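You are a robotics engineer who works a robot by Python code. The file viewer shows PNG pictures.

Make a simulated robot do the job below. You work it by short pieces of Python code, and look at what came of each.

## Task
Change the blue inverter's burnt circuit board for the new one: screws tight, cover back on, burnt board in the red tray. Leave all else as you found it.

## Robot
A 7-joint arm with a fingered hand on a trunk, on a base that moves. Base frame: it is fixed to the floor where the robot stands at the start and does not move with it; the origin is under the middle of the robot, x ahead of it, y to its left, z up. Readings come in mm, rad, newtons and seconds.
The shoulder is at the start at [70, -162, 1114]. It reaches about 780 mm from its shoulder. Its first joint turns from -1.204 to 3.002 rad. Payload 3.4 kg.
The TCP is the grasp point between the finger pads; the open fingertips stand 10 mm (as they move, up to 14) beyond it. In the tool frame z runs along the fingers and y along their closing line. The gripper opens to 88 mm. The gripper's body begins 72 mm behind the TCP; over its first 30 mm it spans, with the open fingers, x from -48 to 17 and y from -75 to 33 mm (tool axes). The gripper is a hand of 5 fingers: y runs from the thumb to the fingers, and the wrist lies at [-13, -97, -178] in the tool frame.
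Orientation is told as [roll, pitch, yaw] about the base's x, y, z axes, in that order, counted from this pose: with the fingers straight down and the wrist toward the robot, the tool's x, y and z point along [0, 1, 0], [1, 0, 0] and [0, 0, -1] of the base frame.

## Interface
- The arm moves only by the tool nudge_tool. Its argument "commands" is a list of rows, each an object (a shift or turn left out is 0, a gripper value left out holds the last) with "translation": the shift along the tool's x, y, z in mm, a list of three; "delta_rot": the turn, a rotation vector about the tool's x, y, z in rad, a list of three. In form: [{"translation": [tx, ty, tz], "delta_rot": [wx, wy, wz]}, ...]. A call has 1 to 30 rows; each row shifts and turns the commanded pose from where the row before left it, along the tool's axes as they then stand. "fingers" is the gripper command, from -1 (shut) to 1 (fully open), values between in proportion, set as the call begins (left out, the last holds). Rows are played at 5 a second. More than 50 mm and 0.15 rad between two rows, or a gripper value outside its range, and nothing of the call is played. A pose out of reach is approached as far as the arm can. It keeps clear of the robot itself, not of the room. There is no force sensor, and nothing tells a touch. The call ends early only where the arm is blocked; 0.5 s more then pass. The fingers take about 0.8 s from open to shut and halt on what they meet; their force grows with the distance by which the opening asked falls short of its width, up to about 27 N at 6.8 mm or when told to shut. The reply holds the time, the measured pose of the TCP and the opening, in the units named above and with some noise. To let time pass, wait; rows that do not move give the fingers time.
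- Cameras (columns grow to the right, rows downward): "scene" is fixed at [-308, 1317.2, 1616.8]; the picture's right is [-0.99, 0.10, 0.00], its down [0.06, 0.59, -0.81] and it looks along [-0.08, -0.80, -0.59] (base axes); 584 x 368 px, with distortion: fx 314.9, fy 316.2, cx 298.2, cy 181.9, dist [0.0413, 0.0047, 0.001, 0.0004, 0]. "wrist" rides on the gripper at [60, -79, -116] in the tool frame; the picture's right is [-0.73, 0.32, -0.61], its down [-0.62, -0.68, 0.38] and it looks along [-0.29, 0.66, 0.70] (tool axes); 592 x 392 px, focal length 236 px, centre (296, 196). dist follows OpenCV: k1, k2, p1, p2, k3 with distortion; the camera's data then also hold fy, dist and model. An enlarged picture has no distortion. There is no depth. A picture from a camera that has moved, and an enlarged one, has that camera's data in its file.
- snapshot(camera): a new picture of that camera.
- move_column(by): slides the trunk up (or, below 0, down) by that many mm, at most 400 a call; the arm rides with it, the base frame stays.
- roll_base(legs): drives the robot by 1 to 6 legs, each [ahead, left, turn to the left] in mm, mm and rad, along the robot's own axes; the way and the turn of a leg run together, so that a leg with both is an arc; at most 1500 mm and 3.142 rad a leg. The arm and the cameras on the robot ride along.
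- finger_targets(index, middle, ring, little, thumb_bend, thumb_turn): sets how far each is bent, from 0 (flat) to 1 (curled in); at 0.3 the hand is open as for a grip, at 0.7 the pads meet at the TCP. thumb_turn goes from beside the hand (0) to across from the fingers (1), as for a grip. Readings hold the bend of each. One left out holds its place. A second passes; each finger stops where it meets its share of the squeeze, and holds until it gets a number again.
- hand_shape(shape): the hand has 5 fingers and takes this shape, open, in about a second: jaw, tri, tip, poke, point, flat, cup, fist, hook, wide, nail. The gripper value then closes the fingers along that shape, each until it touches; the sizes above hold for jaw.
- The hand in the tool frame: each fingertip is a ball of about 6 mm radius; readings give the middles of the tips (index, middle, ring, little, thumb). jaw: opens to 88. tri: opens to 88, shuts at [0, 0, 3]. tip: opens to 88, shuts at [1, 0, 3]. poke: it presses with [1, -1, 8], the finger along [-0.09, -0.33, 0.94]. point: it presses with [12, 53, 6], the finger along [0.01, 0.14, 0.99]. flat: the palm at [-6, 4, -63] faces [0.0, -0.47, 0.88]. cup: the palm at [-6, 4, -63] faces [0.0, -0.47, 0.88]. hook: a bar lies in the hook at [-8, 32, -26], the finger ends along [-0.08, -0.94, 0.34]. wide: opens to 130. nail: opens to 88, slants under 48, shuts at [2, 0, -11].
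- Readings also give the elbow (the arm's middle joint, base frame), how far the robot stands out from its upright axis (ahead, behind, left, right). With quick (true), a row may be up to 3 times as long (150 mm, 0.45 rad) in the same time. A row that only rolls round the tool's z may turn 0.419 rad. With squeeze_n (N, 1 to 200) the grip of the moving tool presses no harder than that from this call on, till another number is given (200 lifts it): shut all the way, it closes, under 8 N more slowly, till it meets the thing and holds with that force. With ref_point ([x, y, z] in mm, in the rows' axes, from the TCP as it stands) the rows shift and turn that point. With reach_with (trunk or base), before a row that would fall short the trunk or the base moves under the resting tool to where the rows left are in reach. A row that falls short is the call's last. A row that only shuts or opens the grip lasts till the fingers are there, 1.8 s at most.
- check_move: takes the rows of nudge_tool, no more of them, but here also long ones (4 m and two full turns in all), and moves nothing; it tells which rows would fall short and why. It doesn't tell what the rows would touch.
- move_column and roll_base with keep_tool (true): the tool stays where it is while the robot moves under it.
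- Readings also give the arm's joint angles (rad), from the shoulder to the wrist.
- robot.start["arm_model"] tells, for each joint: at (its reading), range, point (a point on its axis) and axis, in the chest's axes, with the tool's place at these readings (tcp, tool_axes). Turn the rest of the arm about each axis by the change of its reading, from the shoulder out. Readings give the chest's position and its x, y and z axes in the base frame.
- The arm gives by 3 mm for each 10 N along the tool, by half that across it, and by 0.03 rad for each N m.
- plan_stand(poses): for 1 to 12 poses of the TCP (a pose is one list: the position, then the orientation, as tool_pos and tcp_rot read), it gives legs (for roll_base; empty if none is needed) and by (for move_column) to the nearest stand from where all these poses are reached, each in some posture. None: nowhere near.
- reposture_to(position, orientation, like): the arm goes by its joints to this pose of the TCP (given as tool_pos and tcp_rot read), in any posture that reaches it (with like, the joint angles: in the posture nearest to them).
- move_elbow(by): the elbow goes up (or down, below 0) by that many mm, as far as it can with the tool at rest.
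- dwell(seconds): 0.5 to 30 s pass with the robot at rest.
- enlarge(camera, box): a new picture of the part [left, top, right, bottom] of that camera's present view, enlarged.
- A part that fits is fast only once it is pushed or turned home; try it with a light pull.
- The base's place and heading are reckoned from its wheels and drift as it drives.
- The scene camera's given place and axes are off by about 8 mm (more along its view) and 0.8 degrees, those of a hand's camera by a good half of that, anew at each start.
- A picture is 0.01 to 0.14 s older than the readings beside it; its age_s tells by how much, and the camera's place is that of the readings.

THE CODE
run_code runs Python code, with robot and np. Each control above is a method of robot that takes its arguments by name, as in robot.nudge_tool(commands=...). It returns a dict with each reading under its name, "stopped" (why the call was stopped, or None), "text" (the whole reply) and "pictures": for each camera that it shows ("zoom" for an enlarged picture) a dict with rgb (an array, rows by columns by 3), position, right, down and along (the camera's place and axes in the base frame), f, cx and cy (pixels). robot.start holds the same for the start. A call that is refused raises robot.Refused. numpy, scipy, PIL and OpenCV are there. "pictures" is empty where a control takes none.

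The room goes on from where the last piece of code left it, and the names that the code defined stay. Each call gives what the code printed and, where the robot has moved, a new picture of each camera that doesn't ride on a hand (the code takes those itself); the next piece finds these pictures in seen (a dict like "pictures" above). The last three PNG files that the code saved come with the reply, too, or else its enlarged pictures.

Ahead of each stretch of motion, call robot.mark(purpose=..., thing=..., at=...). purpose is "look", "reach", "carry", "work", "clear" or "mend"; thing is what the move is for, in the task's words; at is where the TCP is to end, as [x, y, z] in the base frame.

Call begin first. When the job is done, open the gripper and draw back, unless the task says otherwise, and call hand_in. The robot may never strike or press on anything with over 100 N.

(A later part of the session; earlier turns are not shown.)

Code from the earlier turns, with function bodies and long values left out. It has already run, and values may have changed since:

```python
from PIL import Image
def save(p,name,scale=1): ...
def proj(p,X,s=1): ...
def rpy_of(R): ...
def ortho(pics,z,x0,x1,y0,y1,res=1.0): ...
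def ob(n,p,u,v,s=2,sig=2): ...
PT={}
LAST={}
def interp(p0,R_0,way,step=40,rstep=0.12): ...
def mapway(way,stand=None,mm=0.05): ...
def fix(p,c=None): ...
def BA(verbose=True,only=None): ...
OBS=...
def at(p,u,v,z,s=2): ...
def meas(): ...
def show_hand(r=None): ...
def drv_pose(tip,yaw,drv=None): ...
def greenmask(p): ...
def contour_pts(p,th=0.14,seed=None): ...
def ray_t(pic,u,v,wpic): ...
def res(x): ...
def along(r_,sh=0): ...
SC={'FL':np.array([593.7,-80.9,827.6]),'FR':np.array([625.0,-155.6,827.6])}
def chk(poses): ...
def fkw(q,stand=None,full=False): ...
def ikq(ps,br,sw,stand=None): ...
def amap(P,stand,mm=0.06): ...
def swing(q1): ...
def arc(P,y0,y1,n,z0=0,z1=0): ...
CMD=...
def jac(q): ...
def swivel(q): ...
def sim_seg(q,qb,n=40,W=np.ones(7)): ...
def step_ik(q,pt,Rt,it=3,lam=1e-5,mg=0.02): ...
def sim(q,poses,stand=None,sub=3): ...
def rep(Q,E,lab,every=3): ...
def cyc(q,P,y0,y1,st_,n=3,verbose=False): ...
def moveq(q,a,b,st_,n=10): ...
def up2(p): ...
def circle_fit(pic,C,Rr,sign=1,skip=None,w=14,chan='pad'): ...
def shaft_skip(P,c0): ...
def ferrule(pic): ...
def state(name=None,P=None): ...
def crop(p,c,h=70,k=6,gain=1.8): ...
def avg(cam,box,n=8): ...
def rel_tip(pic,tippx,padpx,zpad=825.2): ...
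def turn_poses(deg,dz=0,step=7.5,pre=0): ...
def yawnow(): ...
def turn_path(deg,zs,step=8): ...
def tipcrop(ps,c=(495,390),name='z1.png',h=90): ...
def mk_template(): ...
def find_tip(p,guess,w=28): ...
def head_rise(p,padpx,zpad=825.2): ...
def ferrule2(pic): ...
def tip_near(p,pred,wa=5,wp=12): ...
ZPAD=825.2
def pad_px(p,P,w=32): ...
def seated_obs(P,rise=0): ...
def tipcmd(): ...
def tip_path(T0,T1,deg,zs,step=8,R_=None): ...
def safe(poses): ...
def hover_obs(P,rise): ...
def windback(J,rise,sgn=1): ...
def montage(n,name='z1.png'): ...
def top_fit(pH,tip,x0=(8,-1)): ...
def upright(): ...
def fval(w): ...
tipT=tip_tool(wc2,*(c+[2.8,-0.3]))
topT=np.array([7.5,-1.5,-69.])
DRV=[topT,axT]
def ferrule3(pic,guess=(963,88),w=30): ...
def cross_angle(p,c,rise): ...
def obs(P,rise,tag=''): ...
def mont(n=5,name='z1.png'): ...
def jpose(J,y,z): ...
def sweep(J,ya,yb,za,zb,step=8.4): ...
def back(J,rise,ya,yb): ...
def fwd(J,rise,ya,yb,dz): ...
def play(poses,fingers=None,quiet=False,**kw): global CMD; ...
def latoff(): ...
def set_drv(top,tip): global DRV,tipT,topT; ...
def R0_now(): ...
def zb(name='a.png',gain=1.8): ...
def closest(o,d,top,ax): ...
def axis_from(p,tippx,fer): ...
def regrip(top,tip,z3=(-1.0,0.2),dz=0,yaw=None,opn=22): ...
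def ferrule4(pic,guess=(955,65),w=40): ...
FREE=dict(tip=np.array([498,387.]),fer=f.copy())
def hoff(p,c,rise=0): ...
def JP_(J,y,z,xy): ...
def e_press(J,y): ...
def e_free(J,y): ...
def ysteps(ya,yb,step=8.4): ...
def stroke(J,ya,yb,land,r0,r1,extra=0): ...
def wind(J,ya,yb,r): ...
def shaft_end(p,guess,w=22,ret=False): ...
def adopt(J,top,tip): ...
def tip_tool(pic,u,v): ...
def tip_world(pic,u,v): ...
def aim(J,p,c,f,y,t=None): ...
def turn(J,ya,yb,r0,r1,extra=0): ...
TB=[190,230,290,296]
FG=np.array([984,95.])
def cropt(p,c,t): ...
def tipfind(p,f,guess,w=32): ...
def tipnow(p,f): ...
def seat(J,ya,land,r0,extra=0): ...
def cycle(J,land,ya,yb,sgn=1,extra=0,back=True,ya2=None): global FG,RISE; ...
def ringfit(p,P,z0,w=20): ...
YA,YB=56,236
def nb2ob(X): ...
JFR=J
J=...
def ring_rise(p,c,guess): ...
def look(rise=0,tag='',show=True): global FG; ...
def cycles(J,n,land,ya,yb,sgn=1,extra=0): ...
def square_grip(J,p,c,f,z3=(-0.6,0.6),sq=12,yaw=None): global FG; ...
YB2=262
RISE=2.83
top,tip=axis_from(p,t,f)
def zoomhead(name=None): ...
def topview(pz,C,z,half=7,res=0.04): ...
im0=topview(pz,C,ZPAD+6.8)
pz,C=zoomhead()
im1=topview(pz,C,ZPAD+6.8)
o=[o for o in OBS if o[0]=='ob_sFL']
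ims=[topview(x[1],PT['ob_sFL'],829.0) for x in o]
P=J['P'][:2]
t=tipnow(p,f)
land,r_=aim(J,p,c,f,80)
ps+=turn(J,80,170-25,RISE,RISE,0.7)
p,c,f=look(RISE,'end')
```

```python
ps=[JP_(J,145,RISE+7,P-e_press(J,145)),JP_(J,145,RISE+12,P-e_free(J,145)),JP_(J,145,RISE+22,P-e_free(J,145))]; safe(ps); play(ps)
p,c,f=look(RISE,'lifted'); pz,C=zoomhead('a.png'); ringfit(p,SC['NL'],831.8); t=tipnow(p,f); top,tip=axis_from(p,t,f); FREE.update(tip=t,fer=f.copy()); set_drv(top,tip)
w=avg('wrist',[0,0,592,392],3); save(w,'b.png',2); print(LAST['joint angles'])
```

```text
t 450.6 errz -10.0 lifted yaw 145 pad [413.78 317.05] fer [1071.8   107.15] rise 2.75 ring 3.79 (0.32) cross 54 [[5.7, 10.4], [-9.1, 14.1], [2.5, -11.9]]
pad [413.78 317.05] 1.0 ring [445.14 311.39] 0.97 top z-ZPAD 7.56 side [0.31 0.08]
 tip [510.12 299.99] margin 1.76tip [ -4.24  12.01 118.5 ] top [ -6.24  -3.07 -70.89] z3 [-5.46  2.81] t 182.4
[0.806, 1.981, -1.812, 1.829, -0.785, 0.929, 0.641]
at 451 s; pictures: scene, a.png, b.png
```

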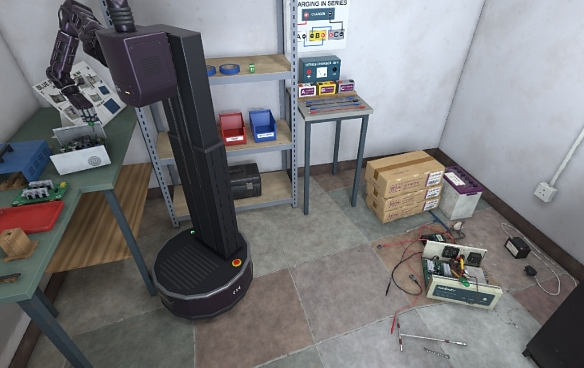

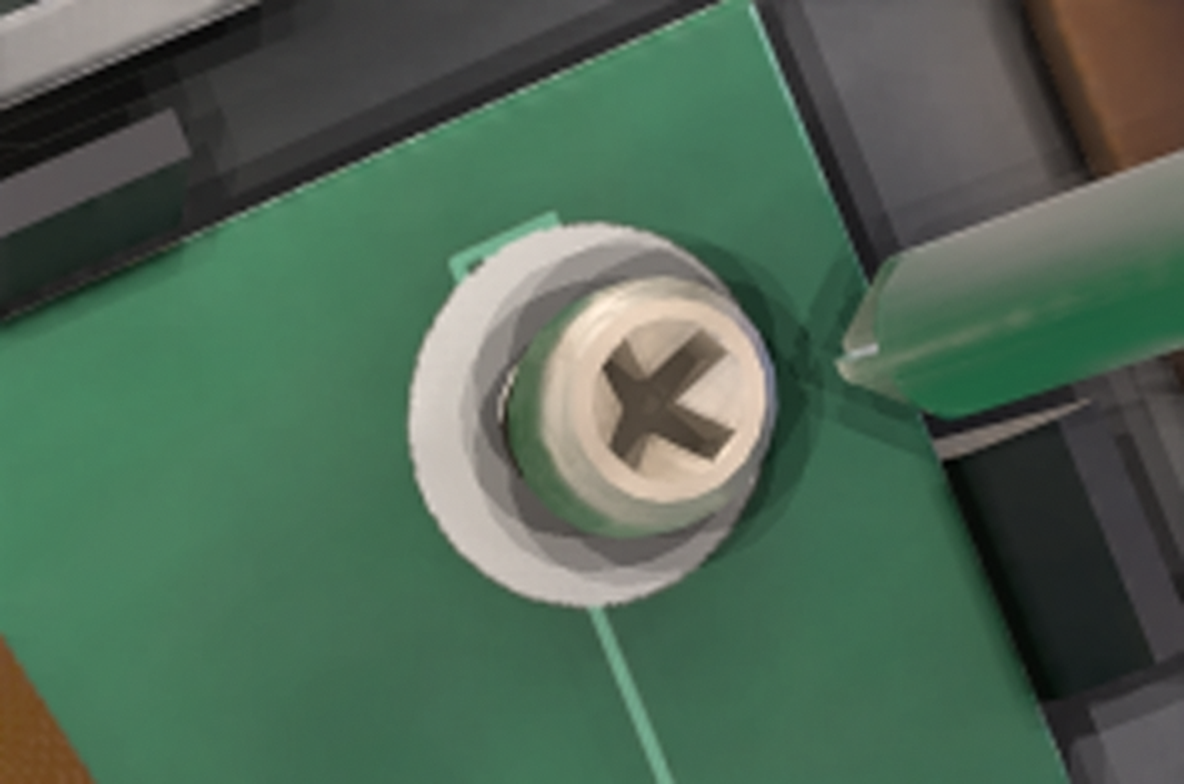

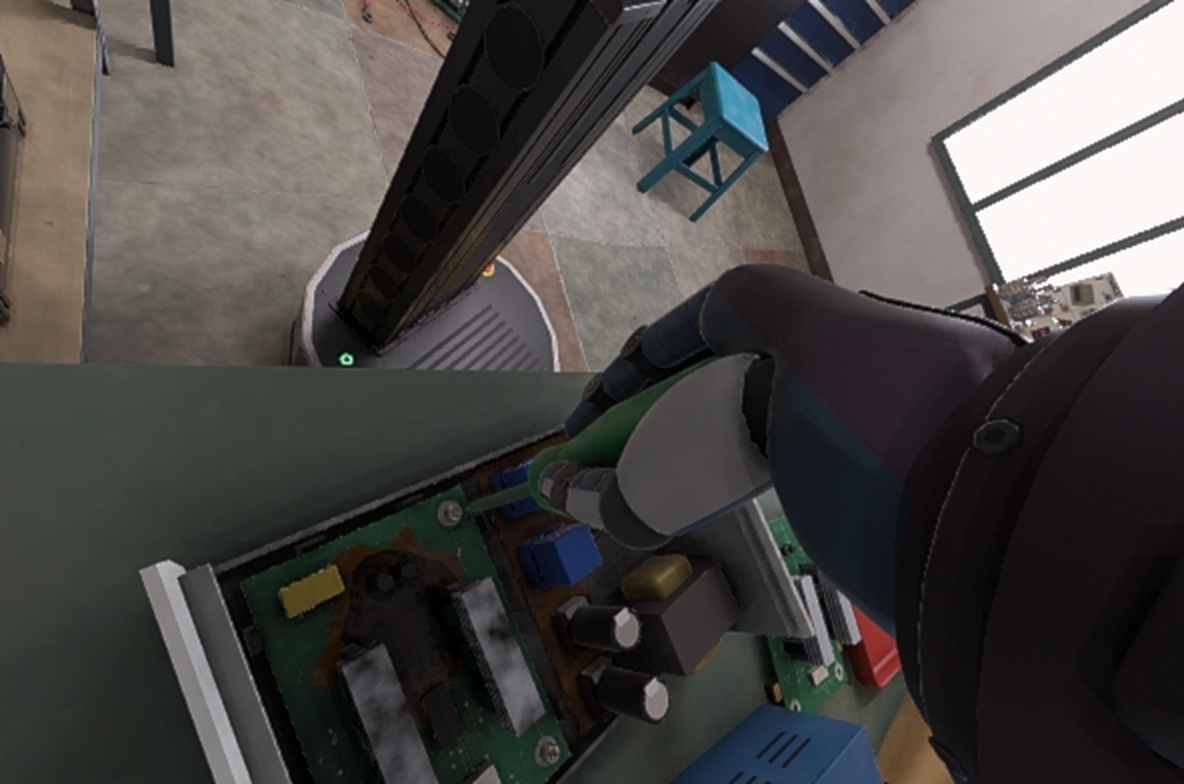

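```python
u,v=proj(fix(w),np.r_[SC['FL'][:2],828]); print(u,v); pFL2=avg('wrist',[int(u-50),326,int(u+50),392],8); save(pFL2,'a.png',2)
ringfit(pFL2,SC['FL'],831.8)
for x in [o for o in OBS if o[0]=='ob_sFL']:
    if x[1]['f']>1300: ringfit(x[1],SC['FL'],829)
im2=topview(pz,C,ZPAD+7.2); 
Image.fromarray(np.clip(np.hstack([im1,im2,topview(pFL2,at(pFL2,*circle_fit(pFL2,np.r_[SC['FL'][:2],ZPAD],7.0,w=40)[0],ZPAD),ZPAD+6.6)])*1.7,0,255).astype(np.uint8)).resize((1500,500)).save('b.png')
```

```text
273.21234852001487 376.0543747353254
pad [592.14 589.  ] 0.995 ring [632.09 609.94] 0.99 top z-ZPAD 6.84 side [ 0.03 -0.02]
pad [215.06 416.86] 0.995 ring [228.04 408.99] 0.98 top z-ZPAD 4.03 side [-0.01 -0.05]
pad [404.19 468.48] 0.995 ring [416.92 460.91] 0.98 top z-ZPAD 3.91 side [-0.01 -0.02]
at 451 s; pictures: a.png, b.png
```

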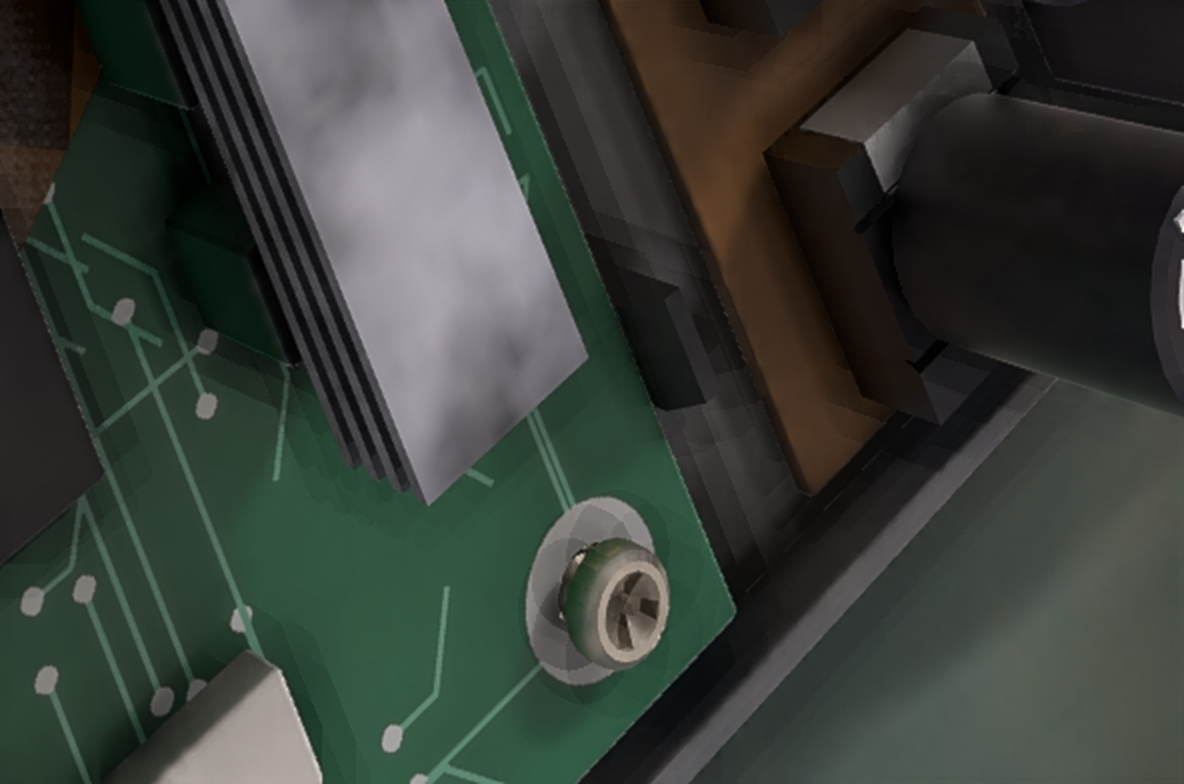

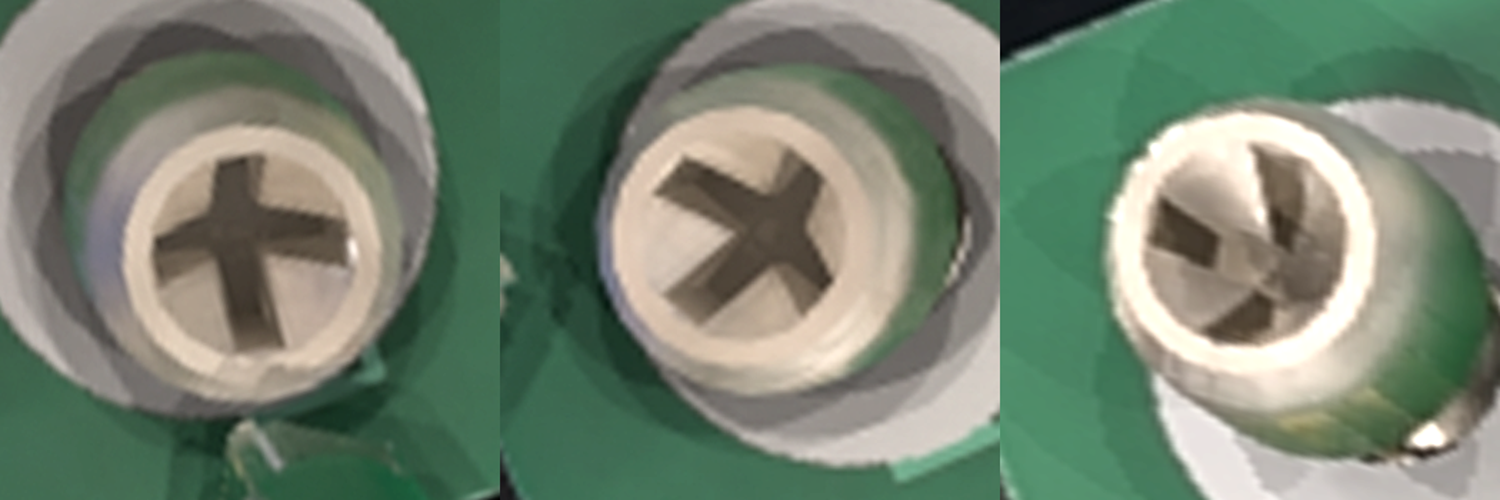

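```python
JNL=J; J=JFR; adopt(J,topT,tipT); PITCH=0.8
YA,YB=-88,92
Ta=tipcmd(); Tb=np.r_[SC['FR'][:2]-[2.5,-0.5],844.5]
n=28; ps=[]
for k in range(1,n+1):
    u=k/n; h=np.clip((u-0.07)/0.45,0,1); h=h*h*(3-2*h)
    z=np.interp(u,[0,0.04,0.08,0.14,0.42,0.55,0.8,1],[Ta[2],866,880,888,886,872,855,Tb[2]])
    ps.append(drv_pose(np.r_[(Ta+(Tb-Ta)*h)[:2],z],145+(YA-145)*u))
print(np.round([np.r_[q[0]+q[1]@tipT,np.degrees(rpy_of(q[1])[2])] for q in ps])[::2])
Q,E=sim(LAST['joint angles'],ps); rep(Q,E,np.linspace(145,YA,n+1)[1:],3); chk(ps);
```

```text
[[ 463. -131.  864.  137.]
 [ 466. -131.  884.  120.]
 [ 486. -134.  888.  103.]
 [ 519. -139.  887.   87.]
 [ 556. -145.  887.   70.]
 [ 590. -150.  886.   53.]
 [ 615. -154.  881.   37.]
 [ 621. -155.  873.   20.]
 [ 621. -155.  868.    4.]
 [ 621. -155.  863.  -13.]
 [ 621. -155.  858.  -30.]
 [ 621. -155.  854.  -46.]
 [ 621. -155.  850.  -63.]
 [ 621. -155.  846.  -80.]]
   137 [ 0.8   2.05 -1.77  1.87 -0.73  0.94  0.75] sw -142 m 0.48 dq 0.07 e 0.0
   112 [ 0.83  2.16 -1.8   1.9  -0.54  0.83  0.95] sw -142 m 0.40 dq 0.07 e 0.0
    87 [ 0.86  2.15 -1.82  1.82 -0.37  0.68  1.17] sw -141 m 0.42 dq 0.08 e 0.0
    62 [ 0.82  2.1  -1.77  1.75 -0.22  0.48  1.44] sw -142 m 0.46 dq 0.10 e 0.0
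    37 [ 0.68  2.05 -1.69  1.75 -0.08  0.21  1.72] sw -145 m 0.51 dq 0.11 e 0.0
    12 [ 0.51  2.03 -1.58  1.86  0.12 -0.14  1.95] sw -150 m 0.54 dq 0.11 e 0.0
   -13 [ 0.38  1.99 -1.44  1.94  0.43 -0.47  2.1 ] sw -150 m 0.58 dq 0.11 e 0.0
   -38 [ 0.35  1.92 -1.32  1.93  0.74 -0.77  2.21] sw -144 m 0.58 dq 0.10 e 0.0
   -63 [ 0.37  1.82 -1.22  1.85  1.   -1.04  2.36] sw -136 m 0.37 dq 0.08 e 0.0
   -88 [ 0.41  1.72 -1.16  1.7   1.23 -1.27  2.53] sw -128 m 0.15 dq 0.00 e 0.0
every row is in reach
at 451 s; pictures: scene
```

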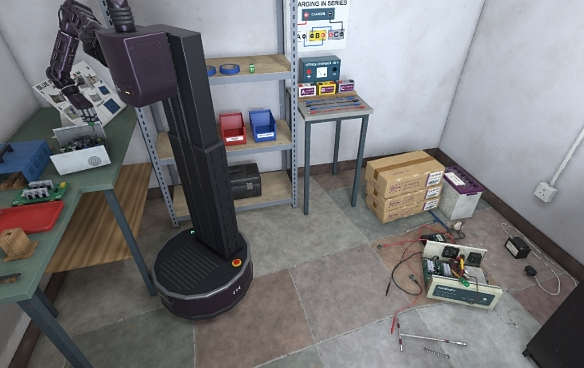

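```python
robot.mark(purpose='reach',thing='far right screw',at=[float(x) for x in ps[-1][0]])
play(ps); RISE=2.8; CS=[]
p,c,f=look(RISE,'hover'); land,r_=aim(J,p,c,f,YA); Image.fromarray(cropt(p,c,FREE['tip'])).save('a.png'); print(LAST['joint angles']); show_hand()
```

```text
t 457.1 errz -9.0 hover yaw -88 pad [466.56 308.53] fer [1075.3  108.4] rise 2.50 ring 2.95 (0.04) cross 8 [[5.7, 10.4], [-9.0, 14.6], [3.5, -10.8]]
 tip [516.37 300.87] margin 0.13tip [ -4.78  12.27 118.5 ] top [ -6.23  -3.15 -70.87] z3 [-5.66  2.87] t 182.6
  rel [-1.03 -0.02 10.22] land err [ 2.1  -0.24] ztouch 835.0
[0.586, 1.705, -1.326, 1.693, 1.187, -1.262, 2.538]
 bend [0.67, 0.63, 0.66, 0.66, 0.62, 1.0] tips [[5.7, 10.4, 1.7], [-9.0, 14.6, 2.7], [-23.3, 11.2, -0.1], [-36.3, 12.1, -9.6], [3.5, -10.8, 1.4]] w 18.5
at 457 s; pictures: scene, a.png
```

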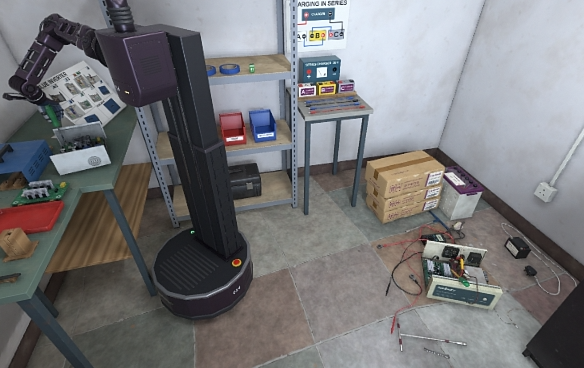

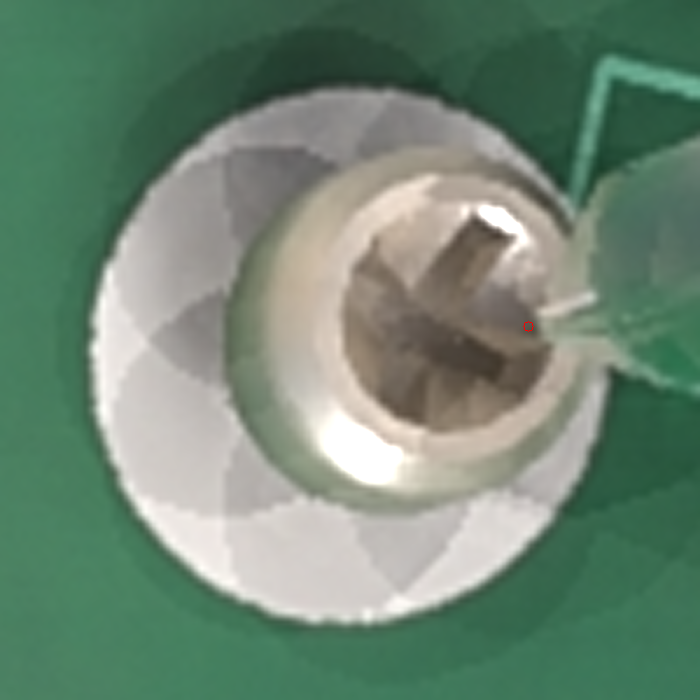

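```python
J['zp']=825.0; J['lift']=14.5; RISE=2.85
robot.mark(purpose='work',thing='far right screw',at=[float(x) for x in JP_(J,80,RISE,J['P'][:2])[0]])
ps=seat(J,YA,land,RISE,-2); safe(ps); play(ps); CS=[]
p,c,f=look(RISE,'seated'); mont(1)
```

```text
t 458.4 errz -3.2 seated yaw -88 pad [516.1  299.98] fer [1082.3  105.4] rise 2.35 ring 3.32 (0.07) cross 8 [[5.7, 10.4], [-9.0, 14.6], [3.5, -10.8]]
at 458 s; pictures: scene, z1.png
```

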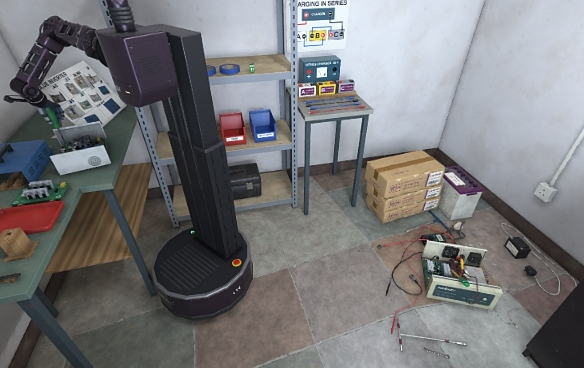

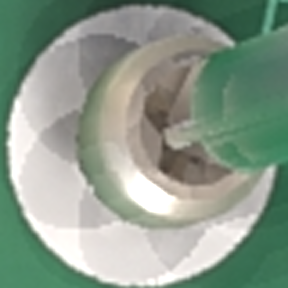

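```python
p,c,f=square_grip(J,p,c,f,yaw=YA); print(tipcmd()[:2]-(J['P'][:2]-e_press(J,YA)),tipcmd()[2]-J['zp']-RISE)
P=J['P'][:2]; d=0.37
ps=[JP_(J,YA,RISE-1,(tipcmd()[:2]+P-e_press(J,YA))/2)]*2+turn(J,YA,80,RISE,RISE+d,1.5); safe(ps); play(ps); RISE+=d
p,c,f=look(RISE,'end'); mont(3); print(LAST['joint angles'])
```

```text
tip [ -5.56  13.42 118.5 ] top [ -6.2   -3.25 -70.77] z3 [-5.95  3.25] t 183.0
 t 460.1 errz -3.4 t 460.8 errz -3.3 bend [0.63, 0.64, 0.67, 0.67, 0.59, 1.0] tips [[4.8, 12.6, 4.0], [-10.1, 12.6, 3.0], [-23.1, 10.2, 0.8], [-36.3, 11.9, -9.8], [1.5, -18.8, 1.8]] w 17.7
 regripped yaw -88 pad [361.21 286.64] fer [986.92  95.14] rise 2.25 ring 2.95 (0.01) cross 8 [[4.8, 12.6], [-10.1, 12.6], [1.5, -18.8]]
tip [  6.99   6.54 118.5 ] top [ -6.34  -3.67 -70.76] z3 [-1.14  0.31] t 179.1
[-1.76 -1.02] 2.006133899150677
 t 465.8 errz -1.5 end yaw 80 pad [373.89 268.77] fer [1001.42   80.89] rise 1.80 ring 3.50 (0.46) cross 84 [[5.1, 12.1], [-9.2, 11.8], [1.6, -15.9]]
[1.705, 1.936, -2.309, 1.271, -0.658, 0.876, 1.349]
at 466 s; pictures: scene, z1.png
```

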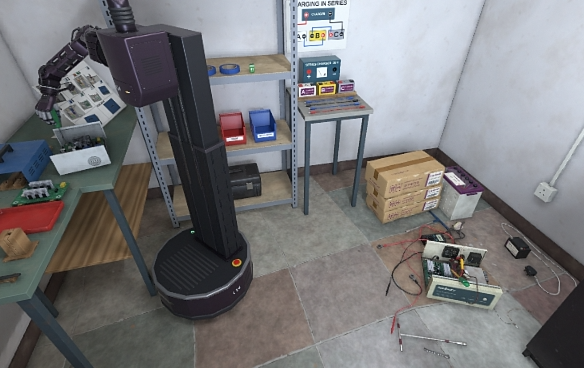

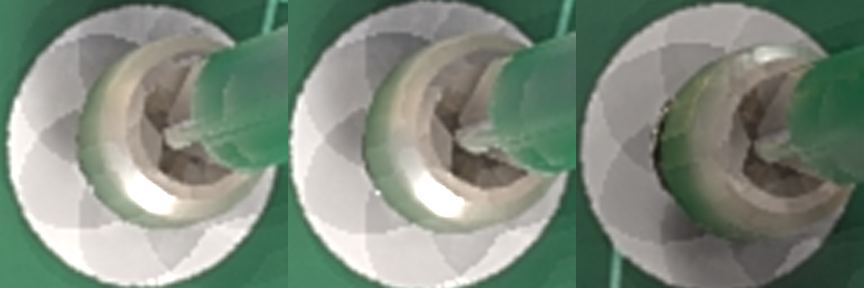

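```python
P=J['P'][:2]; ps=[JP_(J,80,RISE+7,P-e_press(J,80)),JP_(J,80,RISE+12,P-e_free(J,80)),JP_(J,80,RISE+22,P-e_free(J,80))]
Ta=ps[-1][0]+ps[-1][1]@J['tipT']; Tb=np.r_[SC['FL'][:2]-[2.3,-0.5],844.5]; n=16; YA=-50
for k in range(1,n+1):
    u=k/n; h=np.clip((u-0.05)/0.75,0,1); h=h*h*(3-2*h); z=np.interp(u,[0,0.15,0.7,1],[Ta[2],862,860,Tb[2]])
    ps.append(drv_pose(np.r_[(Ta+(Tb-Ta)*h)[:2],z],80+(YA-80)*u))
robot.mark(purpose='reach',thing='far left screw',at=[float(x) for x in ps[-1][0]])
safe(ps); play(ps)
J=dict(P=SC['FL'],zp=825.0,lift=14.5,ey=np.array([-57,0,63,138.]),ep=np.array([[2.6,-1.2],[3.2,-0.6],[4.2,1.2],[3.8,1.4]]),ef=np.array([[2.3,-0.5],[2.6,-0.5],[3.2,-1],[3.2,-0.5]]),tipT=tipT.copy(),R0=R0_now()); JFL=J
RISE=2.85; CS=[]; p,c,f=look(RISE,'hover'); land,r_=aim(J,p,c,f,YA); Image.fromarray(cropt(p,c,FREE['tip'])).save('a.png'); print(LAST['joint angles'])
w=avg('wrist',[0,0,592,392],1); u,v=proj(fix(w),np.r_[SC['FR'][:2],828]); pF=avg('wrist',[int(u-50),int(v-33),int(u+50),int(v+33)],6); save(pF,'b.png',2); ringfit(pF,SC['FR'],832)
```

```text
t 470.1 errz -7.8 hover yaw -50 pad [310.84 298.99] fer [1009.42   95.39] rise 2.60 ring 3.48 (0.01) cross 51 [[5.1, 10.9], [-9.2, 11.8], [2.3, -15.4]]
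 tip [410.64 284.9 ] margin 1.18tip [  4.15   8.07 118.5 ] top [ -6.2   -3.33 -70.88] z3 [-2.16  1.12] t 180.0
  rel [-1.4  -4.48 10.95] land err [ 2.22 -1.53] ztouch 834.4
[0.017, 1.765, -0.876, 2.07, 0.81, -1.19, 2.461]
pad [578.   392.48] 1.01 ring [613.24 375.39] 0.95 top z-ZPAD 7.20 side [0.07 0.01]
at 470 s; pictures: scene, a.png, b.png
```

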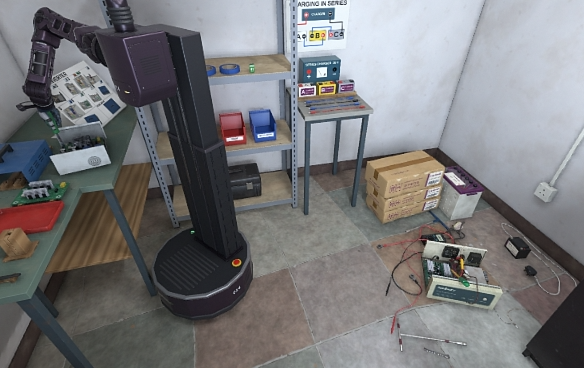

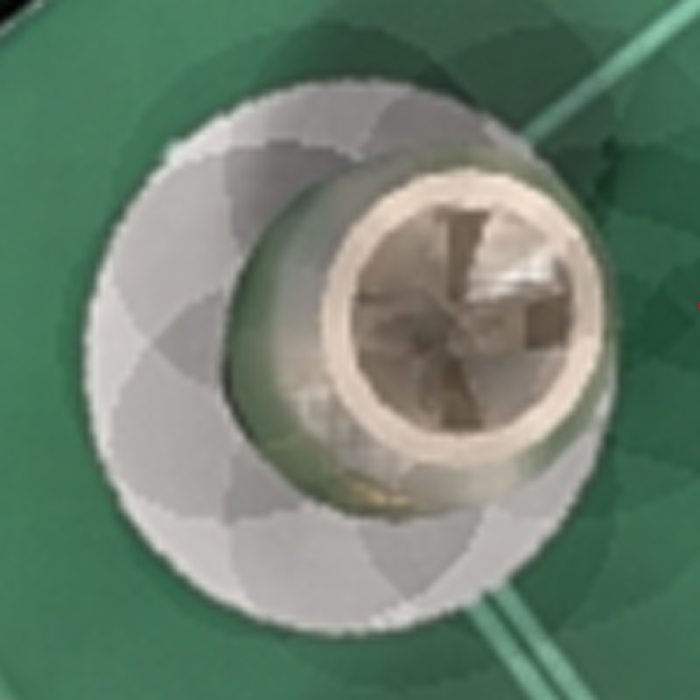

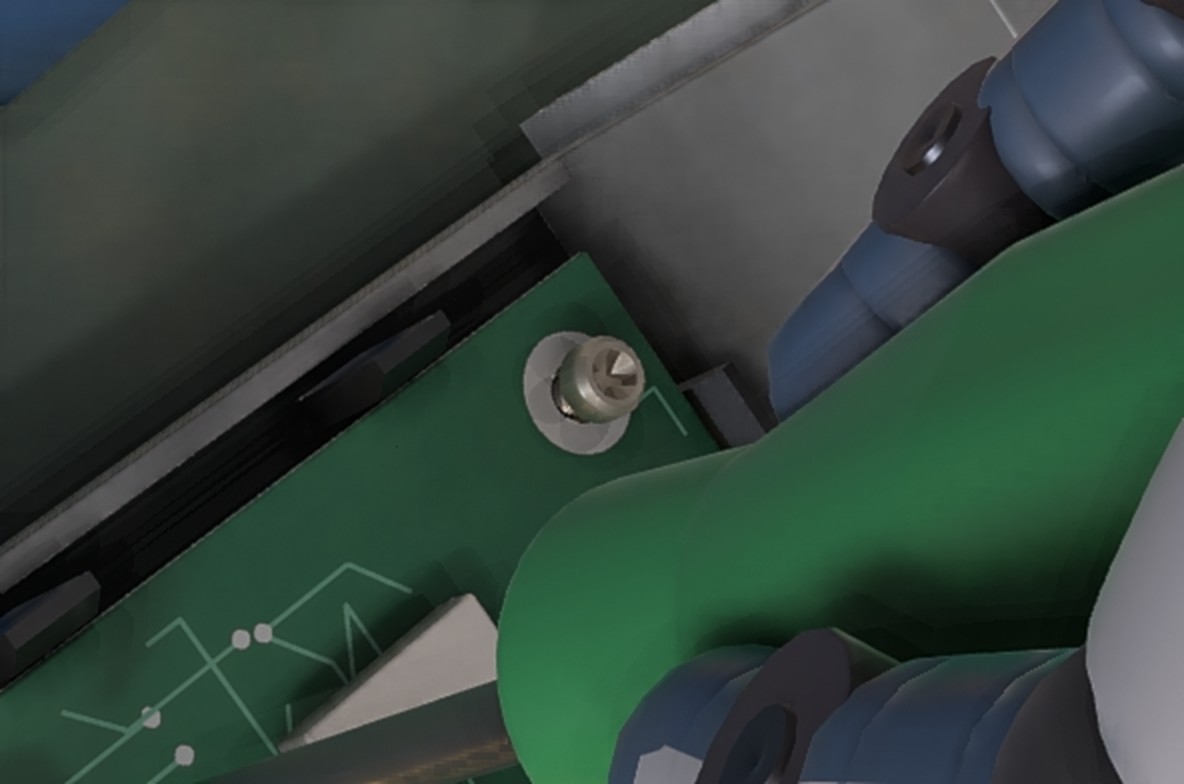

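```python
RISE=3.0
robot.mark(purpose='work',thing='far left screw',at=[float(x) for x in JP_(J,60,RISE,J['P'][:2])[0]])
ps=seat(J,YA,land,RISE,1.0); ps.append(ps[-1]); ps+=turn(J,YA,15,RISE,RISE+0.1,1.5); safe(ps); play(ps)
p,c,f=look(RISE,'mid'); mont(2); print(LAST['joint angles'])
```

```text
t 473.6 errz -1.3 mid yaw 15 pad [399.9  296.19] fer [1015.17   98.14] rise 2.25 ring 3.38 (0.06) cross 73 [[5.1, 10.9], [-9.2, 11.8], [2.3, -15.4]]
[0.002, 1.899, -1.227, 2.037, -0.297, -0.522, 2.421]
at 474 s; pictures: scene, z1.png
```

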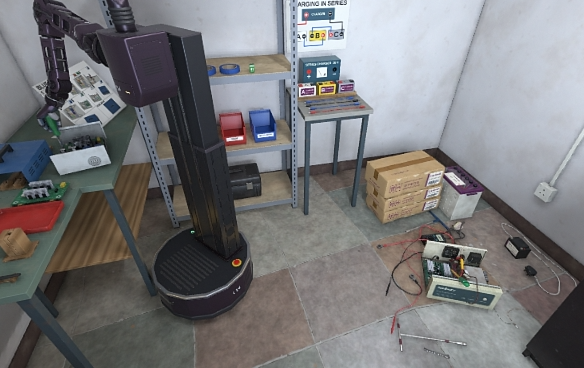

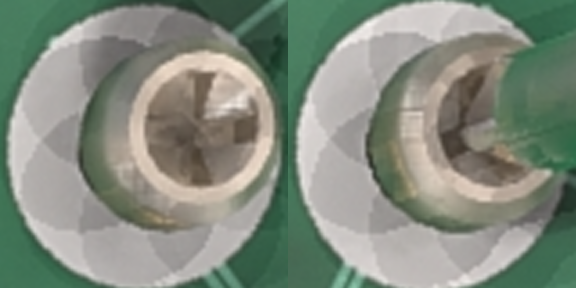

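```python
P=J['P'][:2]; ps=[]
for y,u in ysteps(15,80):
    a=np.radians(y+143+90); ps.append(JP_(J,y,RISE-1.5,P-e_press(J,y)+2.5*min(1,u*2)*np.array([np.cos(a),np.sin(a)])))
safe(ps); play(ps)
p,c,f=look(RISE,'end'); mont(3); print(LAST['joint angles'],hoff(p,c,RISE)); pz,C=zoomhead('a.png')
```

```text
t 476.4 errz 0.7 end yaw 80 pad [388.04 254.45] fer [1008.92   72.14] rise 1.90 ring 3.19 (0.10) cross 78 [[4.9, 12.3], [-9.2, 11.8], [3.6, -14.2]]
[1.73, 2.009, -2.262, 1.628, -0.988, 0.723, 1.737] [ 1.7  -2.68]
at 476 s; pictures: scene, z1.png, a.png
```

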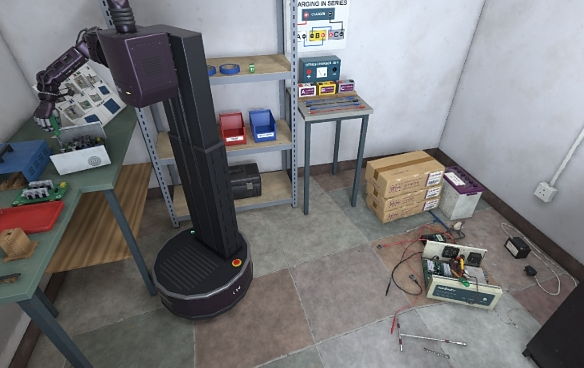

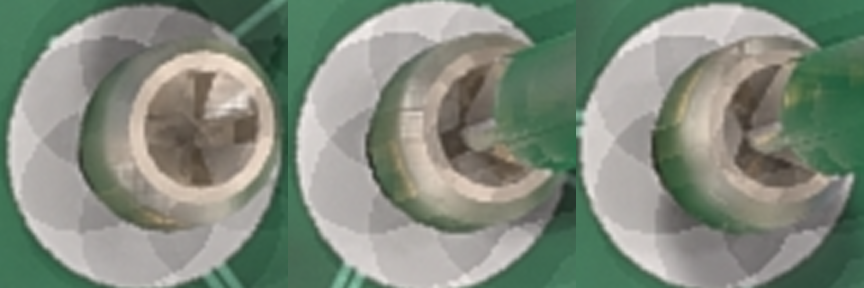

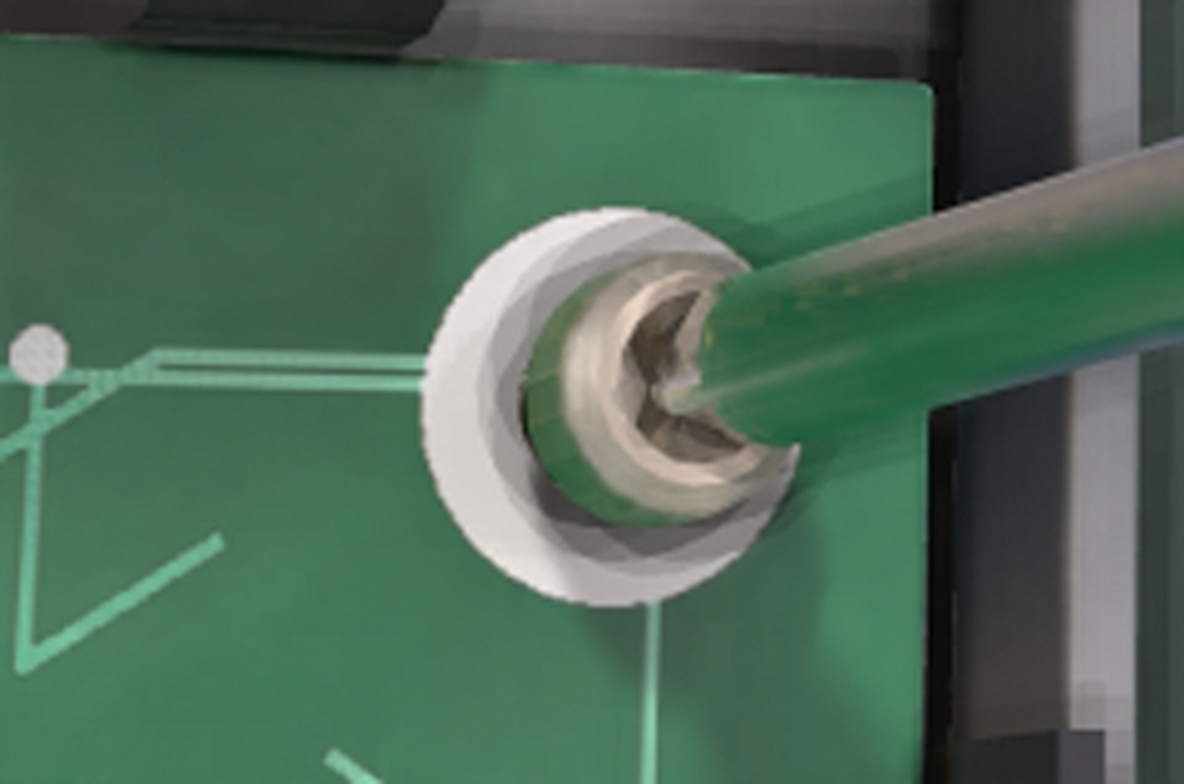

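```python
P=J['P'][:2]; ps=[JP_(J,80,RISE+6,P-e_press(J,80)),JP_(J,80,RISE+12,P-e_free(J,80)),JP_(J,80,RISE+24,P-e_free(J,80))]
Ta=ps[-1][0]+ps[-1][1]@J['tipT']; RK=PT['rk_g'].copy(); Tb=np.r_[RK[:2]-[2.5,-0.5],RK[2]+9+12]; n=24; YR=22
for k in range(1,n+1):
    u=k/n; h=np.clip((u-0.08)/0.8,0,1); h=h*h*(3-2*h); z=np.interp(u,[0,0.045,0.09,0.16,0.25,0.66,0.8,0.92,1],[Ta[2],878,905,932,942,942,925,903,Tb[2]])
    ps.append(drv_pose(np.r_[(Ta+(Tb-Ta)*h)[:2],z],80+(YR-80)*min(1,u*1.2)))
print(np.round([np.r_[q[0]+q[1]@tipT,np.degrees(rpy_of(q[1])[2])] for q in ps]))
Q,E=sim(LAST['joint angles'],ps+[drv_pose(np.r_[Tb[:2],z],YR) for z in (870,840,815)]); rep(Q,E,np.arange(len(Q)),3); chk(ps);
```

```text
[[588. -81. 834.  80.]
 [589. -79. 840.  80.]
 [589. -79. 852.  80.]
 [589. -79. 876.  77.]
 [589. -79. 901.  74.]
 [590. -75. 918.  71.]
 [594. -65. 933.  68.]
 [599. -50. 937.  65.]
 [606. -30. 942.  63.]
 [614.  -7. 942.  60.]
 [623.  20. 942.  57.]
 [633.  50. 942.  54.]
 [644.  81. 942.  51.]
 [655. 114. 942.  48.]
 [666. 146. 942.  45.]
 [677. 179. 942.  42.]
 [688. 210. 942.  39.]
 [698. 240. 942.  36.]
 [707. 267. 941.  34.]
 [715. 291. 936.  31.]
 [722. 311. 931.  28.]
 [727. 326. 926.  25.]
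 [731. 336. 919.  22.]
 [732. 340. 911.  22.]
 [732. 340. 904.  22.]
 [732. 340. 898.  22.]
 [732. 340. 893.  22.]]
     0 [ 1.68  2.01 -2.2   1.67 -1.03  0.72  1.8 ] sw -112 m 0.36 dq 0.03 e 0.0
     3 [ 1.58  2.06 -2.    1.76 -1.1   0.78  1.97] sw -107 m 0.50 dq 0.11 e 0.0
     6 [ 1.46  2.11 -1.76  1.9  -1.21  0.8   2.32] sw -103 m 0.46 dq 0.14 e 0.0
     9 [ 1.36  1.98 -1.64  1.99 -1.48  0.71  2.83] sw -104 m 0.18 dq 0.61 e 0.0
    12 [-0.39  2.27 -0.53  1.98 -0.93 -0.06  2.98] sw -155 m 0.02 dq 0.17 e 0.0
    15 [-0.75  2.55 -0.25  1.82 -0.45 -0.11  2.98] sw -167 m 0.02 dq 0.14 e 0.7
    18 [-0.98  2.55 -0.09  1.42 -0.29  0.09  2.98] sw -166 m 0.02 dq 0.11 e 69.8
    21 [-1.13  2.55 -0.06  1.21 -0.15  0.15  2.98] sw -169 m 0.02 dq 0.05 e 133.8
    24 [-1.13  2.55 -0.09  1.28 -0.09  0.08  2.98] sw -171 m 0.02 dq 0.01 e 152.1
    27 [-1.13  2.55 -0.1   1.36 -0.09 -0.01  2.98] sw -171 m 0.02 dq 0.06 e 152.3
would fall short: row 22, 23, 24, 25, 26, 27 (row 22: joint 1, 2 at its end (1 is at the shoulder); short by 9.0 mm and 0.017 rad; another posture of the arm reaches the last pose; with reach_with the robot looks for a place from which the rows are in reach)
at 476 s; pictures: scene
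```

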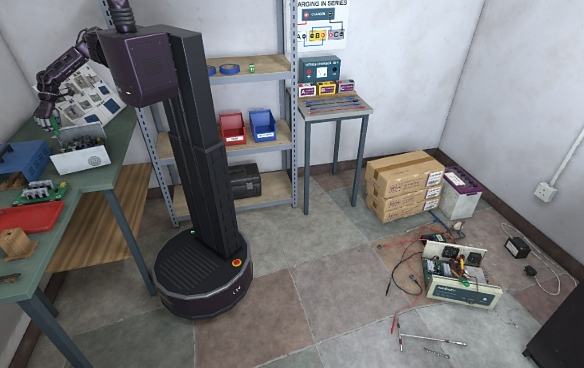

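```python
def rackpath(ykeys,n=24,via=None):
    P=J['P'][:2]; ps=[JP_(J,80,RISE+6,P-e_press(J,80)),JP_(J,80,RISE+12,P-e_free(J,80)),JP_(J,80,RISE+24,P-e_free(J,80))]
    for k in range(1,n+1):
        u=k/n; h=np.clip((u-0.12)/0.76,0,1); h=h*h*(3-2*h); z=np.interp(u,[0,0.045,0.09,0.16,0.25,0.66,0.8,0.92,1],[Ta[2],878,905,932,942,942,925,903,Tb[2]])
        xy=(Ta+(Tb-Ta)*h)[:2]+(0 if via is None else np.array(via)*np.sin(np.pi*h))
        ps.append(drv_pose(np.r_[xy,z],np.interp(u,*zip(*ykeys))))
    return ps
for yk in ([(0,80),(0.4,0),(0.7,0),(1,22)],[(0,80),(0.45,-8),(1,10)],[(0,80),(0.3,22),(1,22)],[(0,80),(1,80)],[(0,80),(0.5,100),(1,90)],[(0,80),(0.5,90),(1,60)]):
    ps=rackpath(yk); y=yk[-1][1]; allp=ps+[drv_pose(np.r_[Tb[:2],z],y) for z in (870,840,815)]
    Q,E=sim(LAST['joint angles'],allp); print(yk,'maxE %.1f'%E.max(),'maxdq %.2f'%abs(np.diff(Q,axis=0)).max(),Q[-1]); chk(allp)
mapway([drv_pose(np.r_[Tb[:2],830],y) for y in (-20,0,22,45,70,90)])
```

```text
[(0, 80), (0.4, 0), (0.7, 0), (1, 22)] maxE 196.5 maxdq 1.07 [-1.13  2.55 -0.11  1.46 -0.08 -0.11  2.98]
every row is in reach
[(0, 80), (0.45, -8), (1, 10)] maxE 208.9 maxdq 1.03 [-1.13  2.55 -0.17  1.59  0.12 -0.26  2.98]
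would fall short: row 21, 22, 23, 24, 25, 27, 28, 29, 30 (row 21: joint 1, 2 at its end (1 is at the shoulder); short by 12.0 mm and 0.017 rad; another posture of the arm reaches the last pose; with reach_with the robot looks for a place from which the rows are in reach)
[(0, 80), (0.3, 22), (1, 22)] maxE 162.8 maxdq 1.01 [-1.13  2.55 -0.11  1.46 -0.08 -0.11  2.98]
every row is in reach
[(0, 80), (1, 80)] maxE 0.0 maxdq 0.15 [ 1.21  0.57 -1.51  0.49 -1.13  0.79  2.19]
every row is in reach
[(0, 80), (0.5, 100), (1, 90)] maxE 10.3 maxdq 0.24 [ 1.23  0.52 -1.61  0.35 -0.89  0.9   1.88]
every row is in reach
[(0, 80), (0.5, 90), (1, 60)] maxE 0.0 maxdq 0.43 [ 1.47  0.59 -2.3   0.8  -0.87  0.39  2.83]
every row is in reach
[732. 343. 949.] [ -3.   3. -20.] ........#################aaaaaaaaa##########
[731. 343. 949.] [-3.  3. -0.] ........##################aaaaaaaaaa########
[730. 342. 949.] [-3.  3. 22.] ........####################aaaaaaaaaaaaaaaa
[730. 341. 949.] [-3.  3. 45.] ........#################aaaaaaaaaaaaaaaaaaa
[730. 340. 949.] [-3.  3. 70.] ........#############################aaaaaaa
[730. 340. 949.] [-3.  3. 90.] ............................................
at 476 s; pictures: scene
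```

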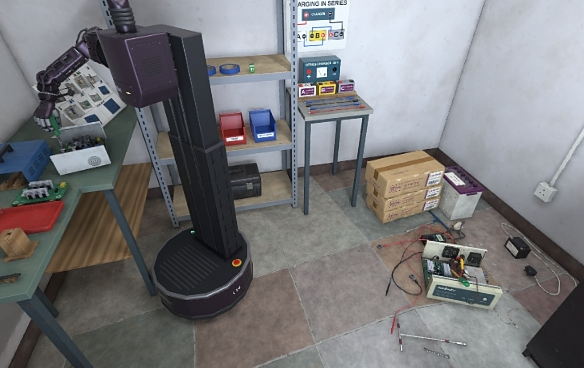

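```python
YR=66
Tb=np.r_[RK[:2]-[2.5,-0.5],RK[2]+9+12]
ps=rackpath([(0,80),(0.5,86),(1,YR)]); allp=ps+[drv_pose(np.r_[Tb[:2],z],YR) for z in (870,840,815)]
Q,E=sim(LAST['joint angles'],allp); print('maxE %.1f'%E.max(),'maxdq %.2f'%abs(np.diff(Q,axis=0)).max(),Q[-1]); safe(allp)
robot.mark(purpose='carry',thing='green screwdriver',at=[float(x) for x in allp[-1][0]])
play(ps); print(LAST['joint angles'],LAST['chest position']); show_hand()
p=avg('wrist',TB,4); f=ferrule4(p,guess=FG,w=25); FG=f; t=tipnow(p,f); top,tip=axis_from(p,t,f); save(p,'a.png',2)
w=avg('wrist',[0,0,592,392],3); save(w,'b.png',2)
```

```text
maxE 0.0 maxdq 0.11 [ 1.26  0.66 -1.7   0.74 -1.32  0.6   2.74]
 t 482.3 errz -2.2[1.482, 0.792, -1.843, 1.04, -1.422, 0.648, 2.979] [70.3, 90.8, 1300.8]
 bend [0.66, 0.65, 0.68, 0.67, 0.61, 1.0] tips [[4.9, 12.4, 2.7], [-9.6, 13.2, 2.7], [-23.5, 9.2, -0.5], [-35.8, 9.9, -9.9], [3.6, -14.2, 1.8]] w 16.6
 tip [423.64 270.15] margin 0.86tip [  3.87   9.8  118.5 ] top [ -6.43  -3.3  -70.77] z3 [-2.41  1.8 ] t 180.5
at 482 s; pictures: scene, a.png, b.png
```

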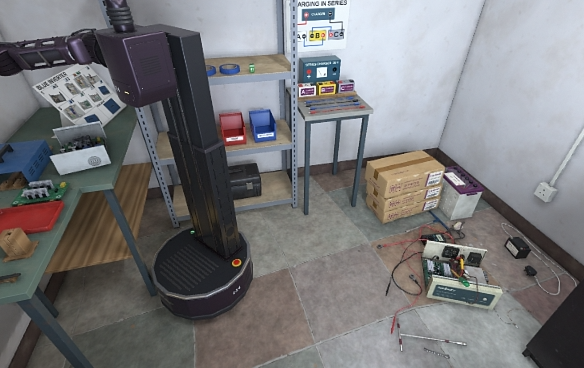

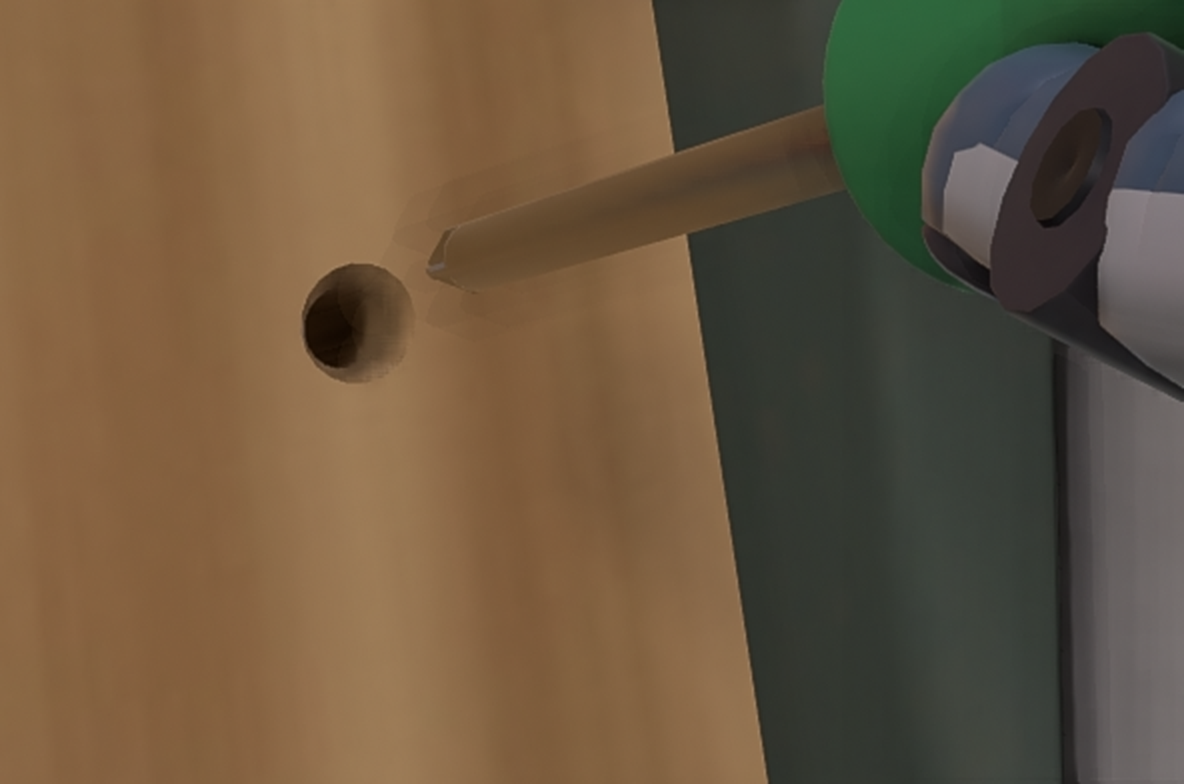

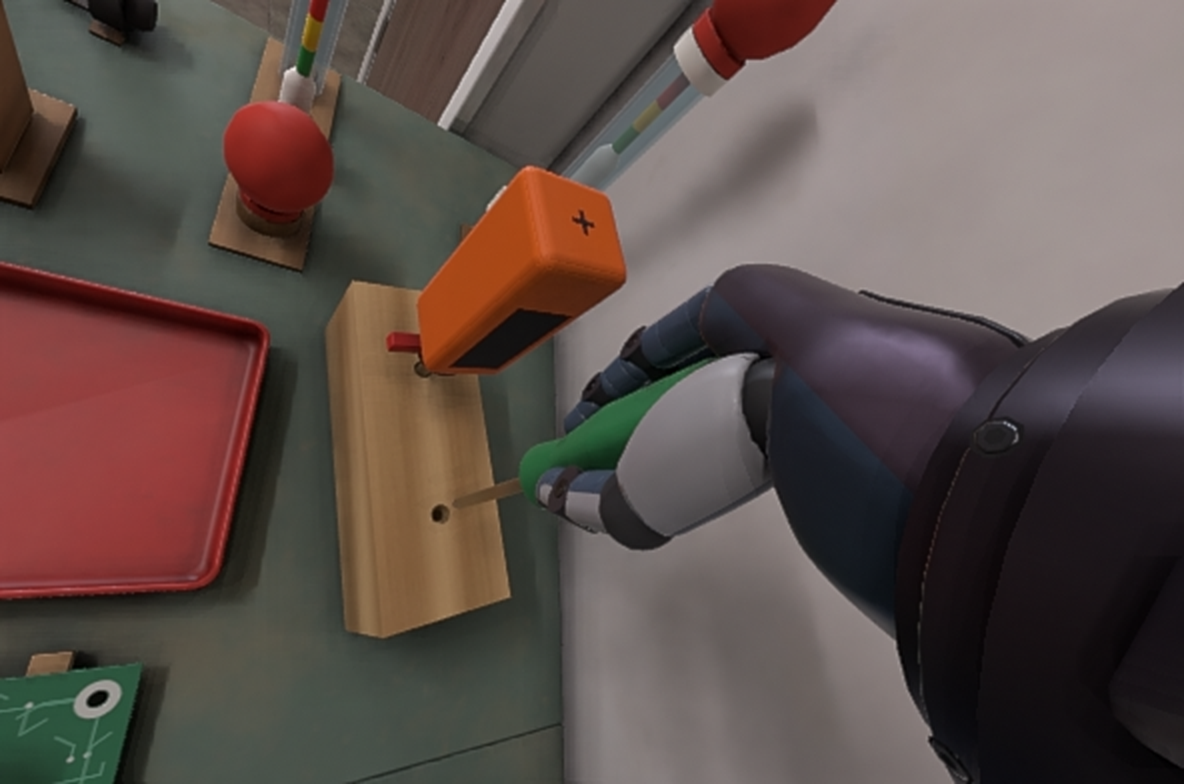

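```python
set_drv(top,tip); FREE.update(tip=t,fer=f.copy())
ob('rk_g',p,358,323); BA(verbose=False,only=['rk_'])
RK=PT['rk_g'].copy(); r_=rel_tip(p,t,(358,323),RK[2]); print(r_,tipcmd(),meas()[0]+meas()[1]@tipT,np.degrees(meas()[1]@DRV[1]))
Tc=tipcmd()-r_+[0,0,4]
ps=interp(*CMD,[drv_pose(Tc,YR)],step=8); ps[-1]=(Tc-ps[-1][1]@tipT,ps[-1][1]); play(ps)
p=avg('wrist',TB,4); f=ferrule4(p,guess=FG,w=25); t=tipnow(p,f); hc,s_,_=circle_fit(p,RK,5.1,sign=-1,w=40,chan='grey'); print(hc,s_,rel_tip(p,t,hc,RK[2])); Image.fromarray(cropt(p,hc,t)//2).save('a.png')
```

```text
scene [ 5.27  0.11 25.01] [-0.25  0.61  0.12] wrist [ 3.24  4.48 -8.31] [-0.19 -0.55 -0.12] sd [0.77 0.72 1.14] [0.1  0.12 0.09]
rk_FL [723.7  481.73 871.88] [0.4, 0.3]
rk_FR [785.72 302.29 870.42] [0.2, 0.6, 0.0]
rk_bNR [719.75 279.95 802.31] [0.9, 0.5, 0.4, 0.3, 0.5, 0.2]
rk_g [734.72 340.6  872.07] [0.3, 0.4, 0.5, 0.5, 0.2]
rk_o [707.54 421.06 871.95] [0.3, 0.4, 1.0]
[-1.72  2.18 17.52] [733.09 341.96 892.87] [732.08 343.19 890.76] [  0.9    0.98 -57.28]
 t 483.8 errz -2.2 tip [423.01 270.15] margin 1.35[417.66 254.49] 0.99 [-0.42 -1.86  2.99]
at 484 s; pictures: scene, a.png
```

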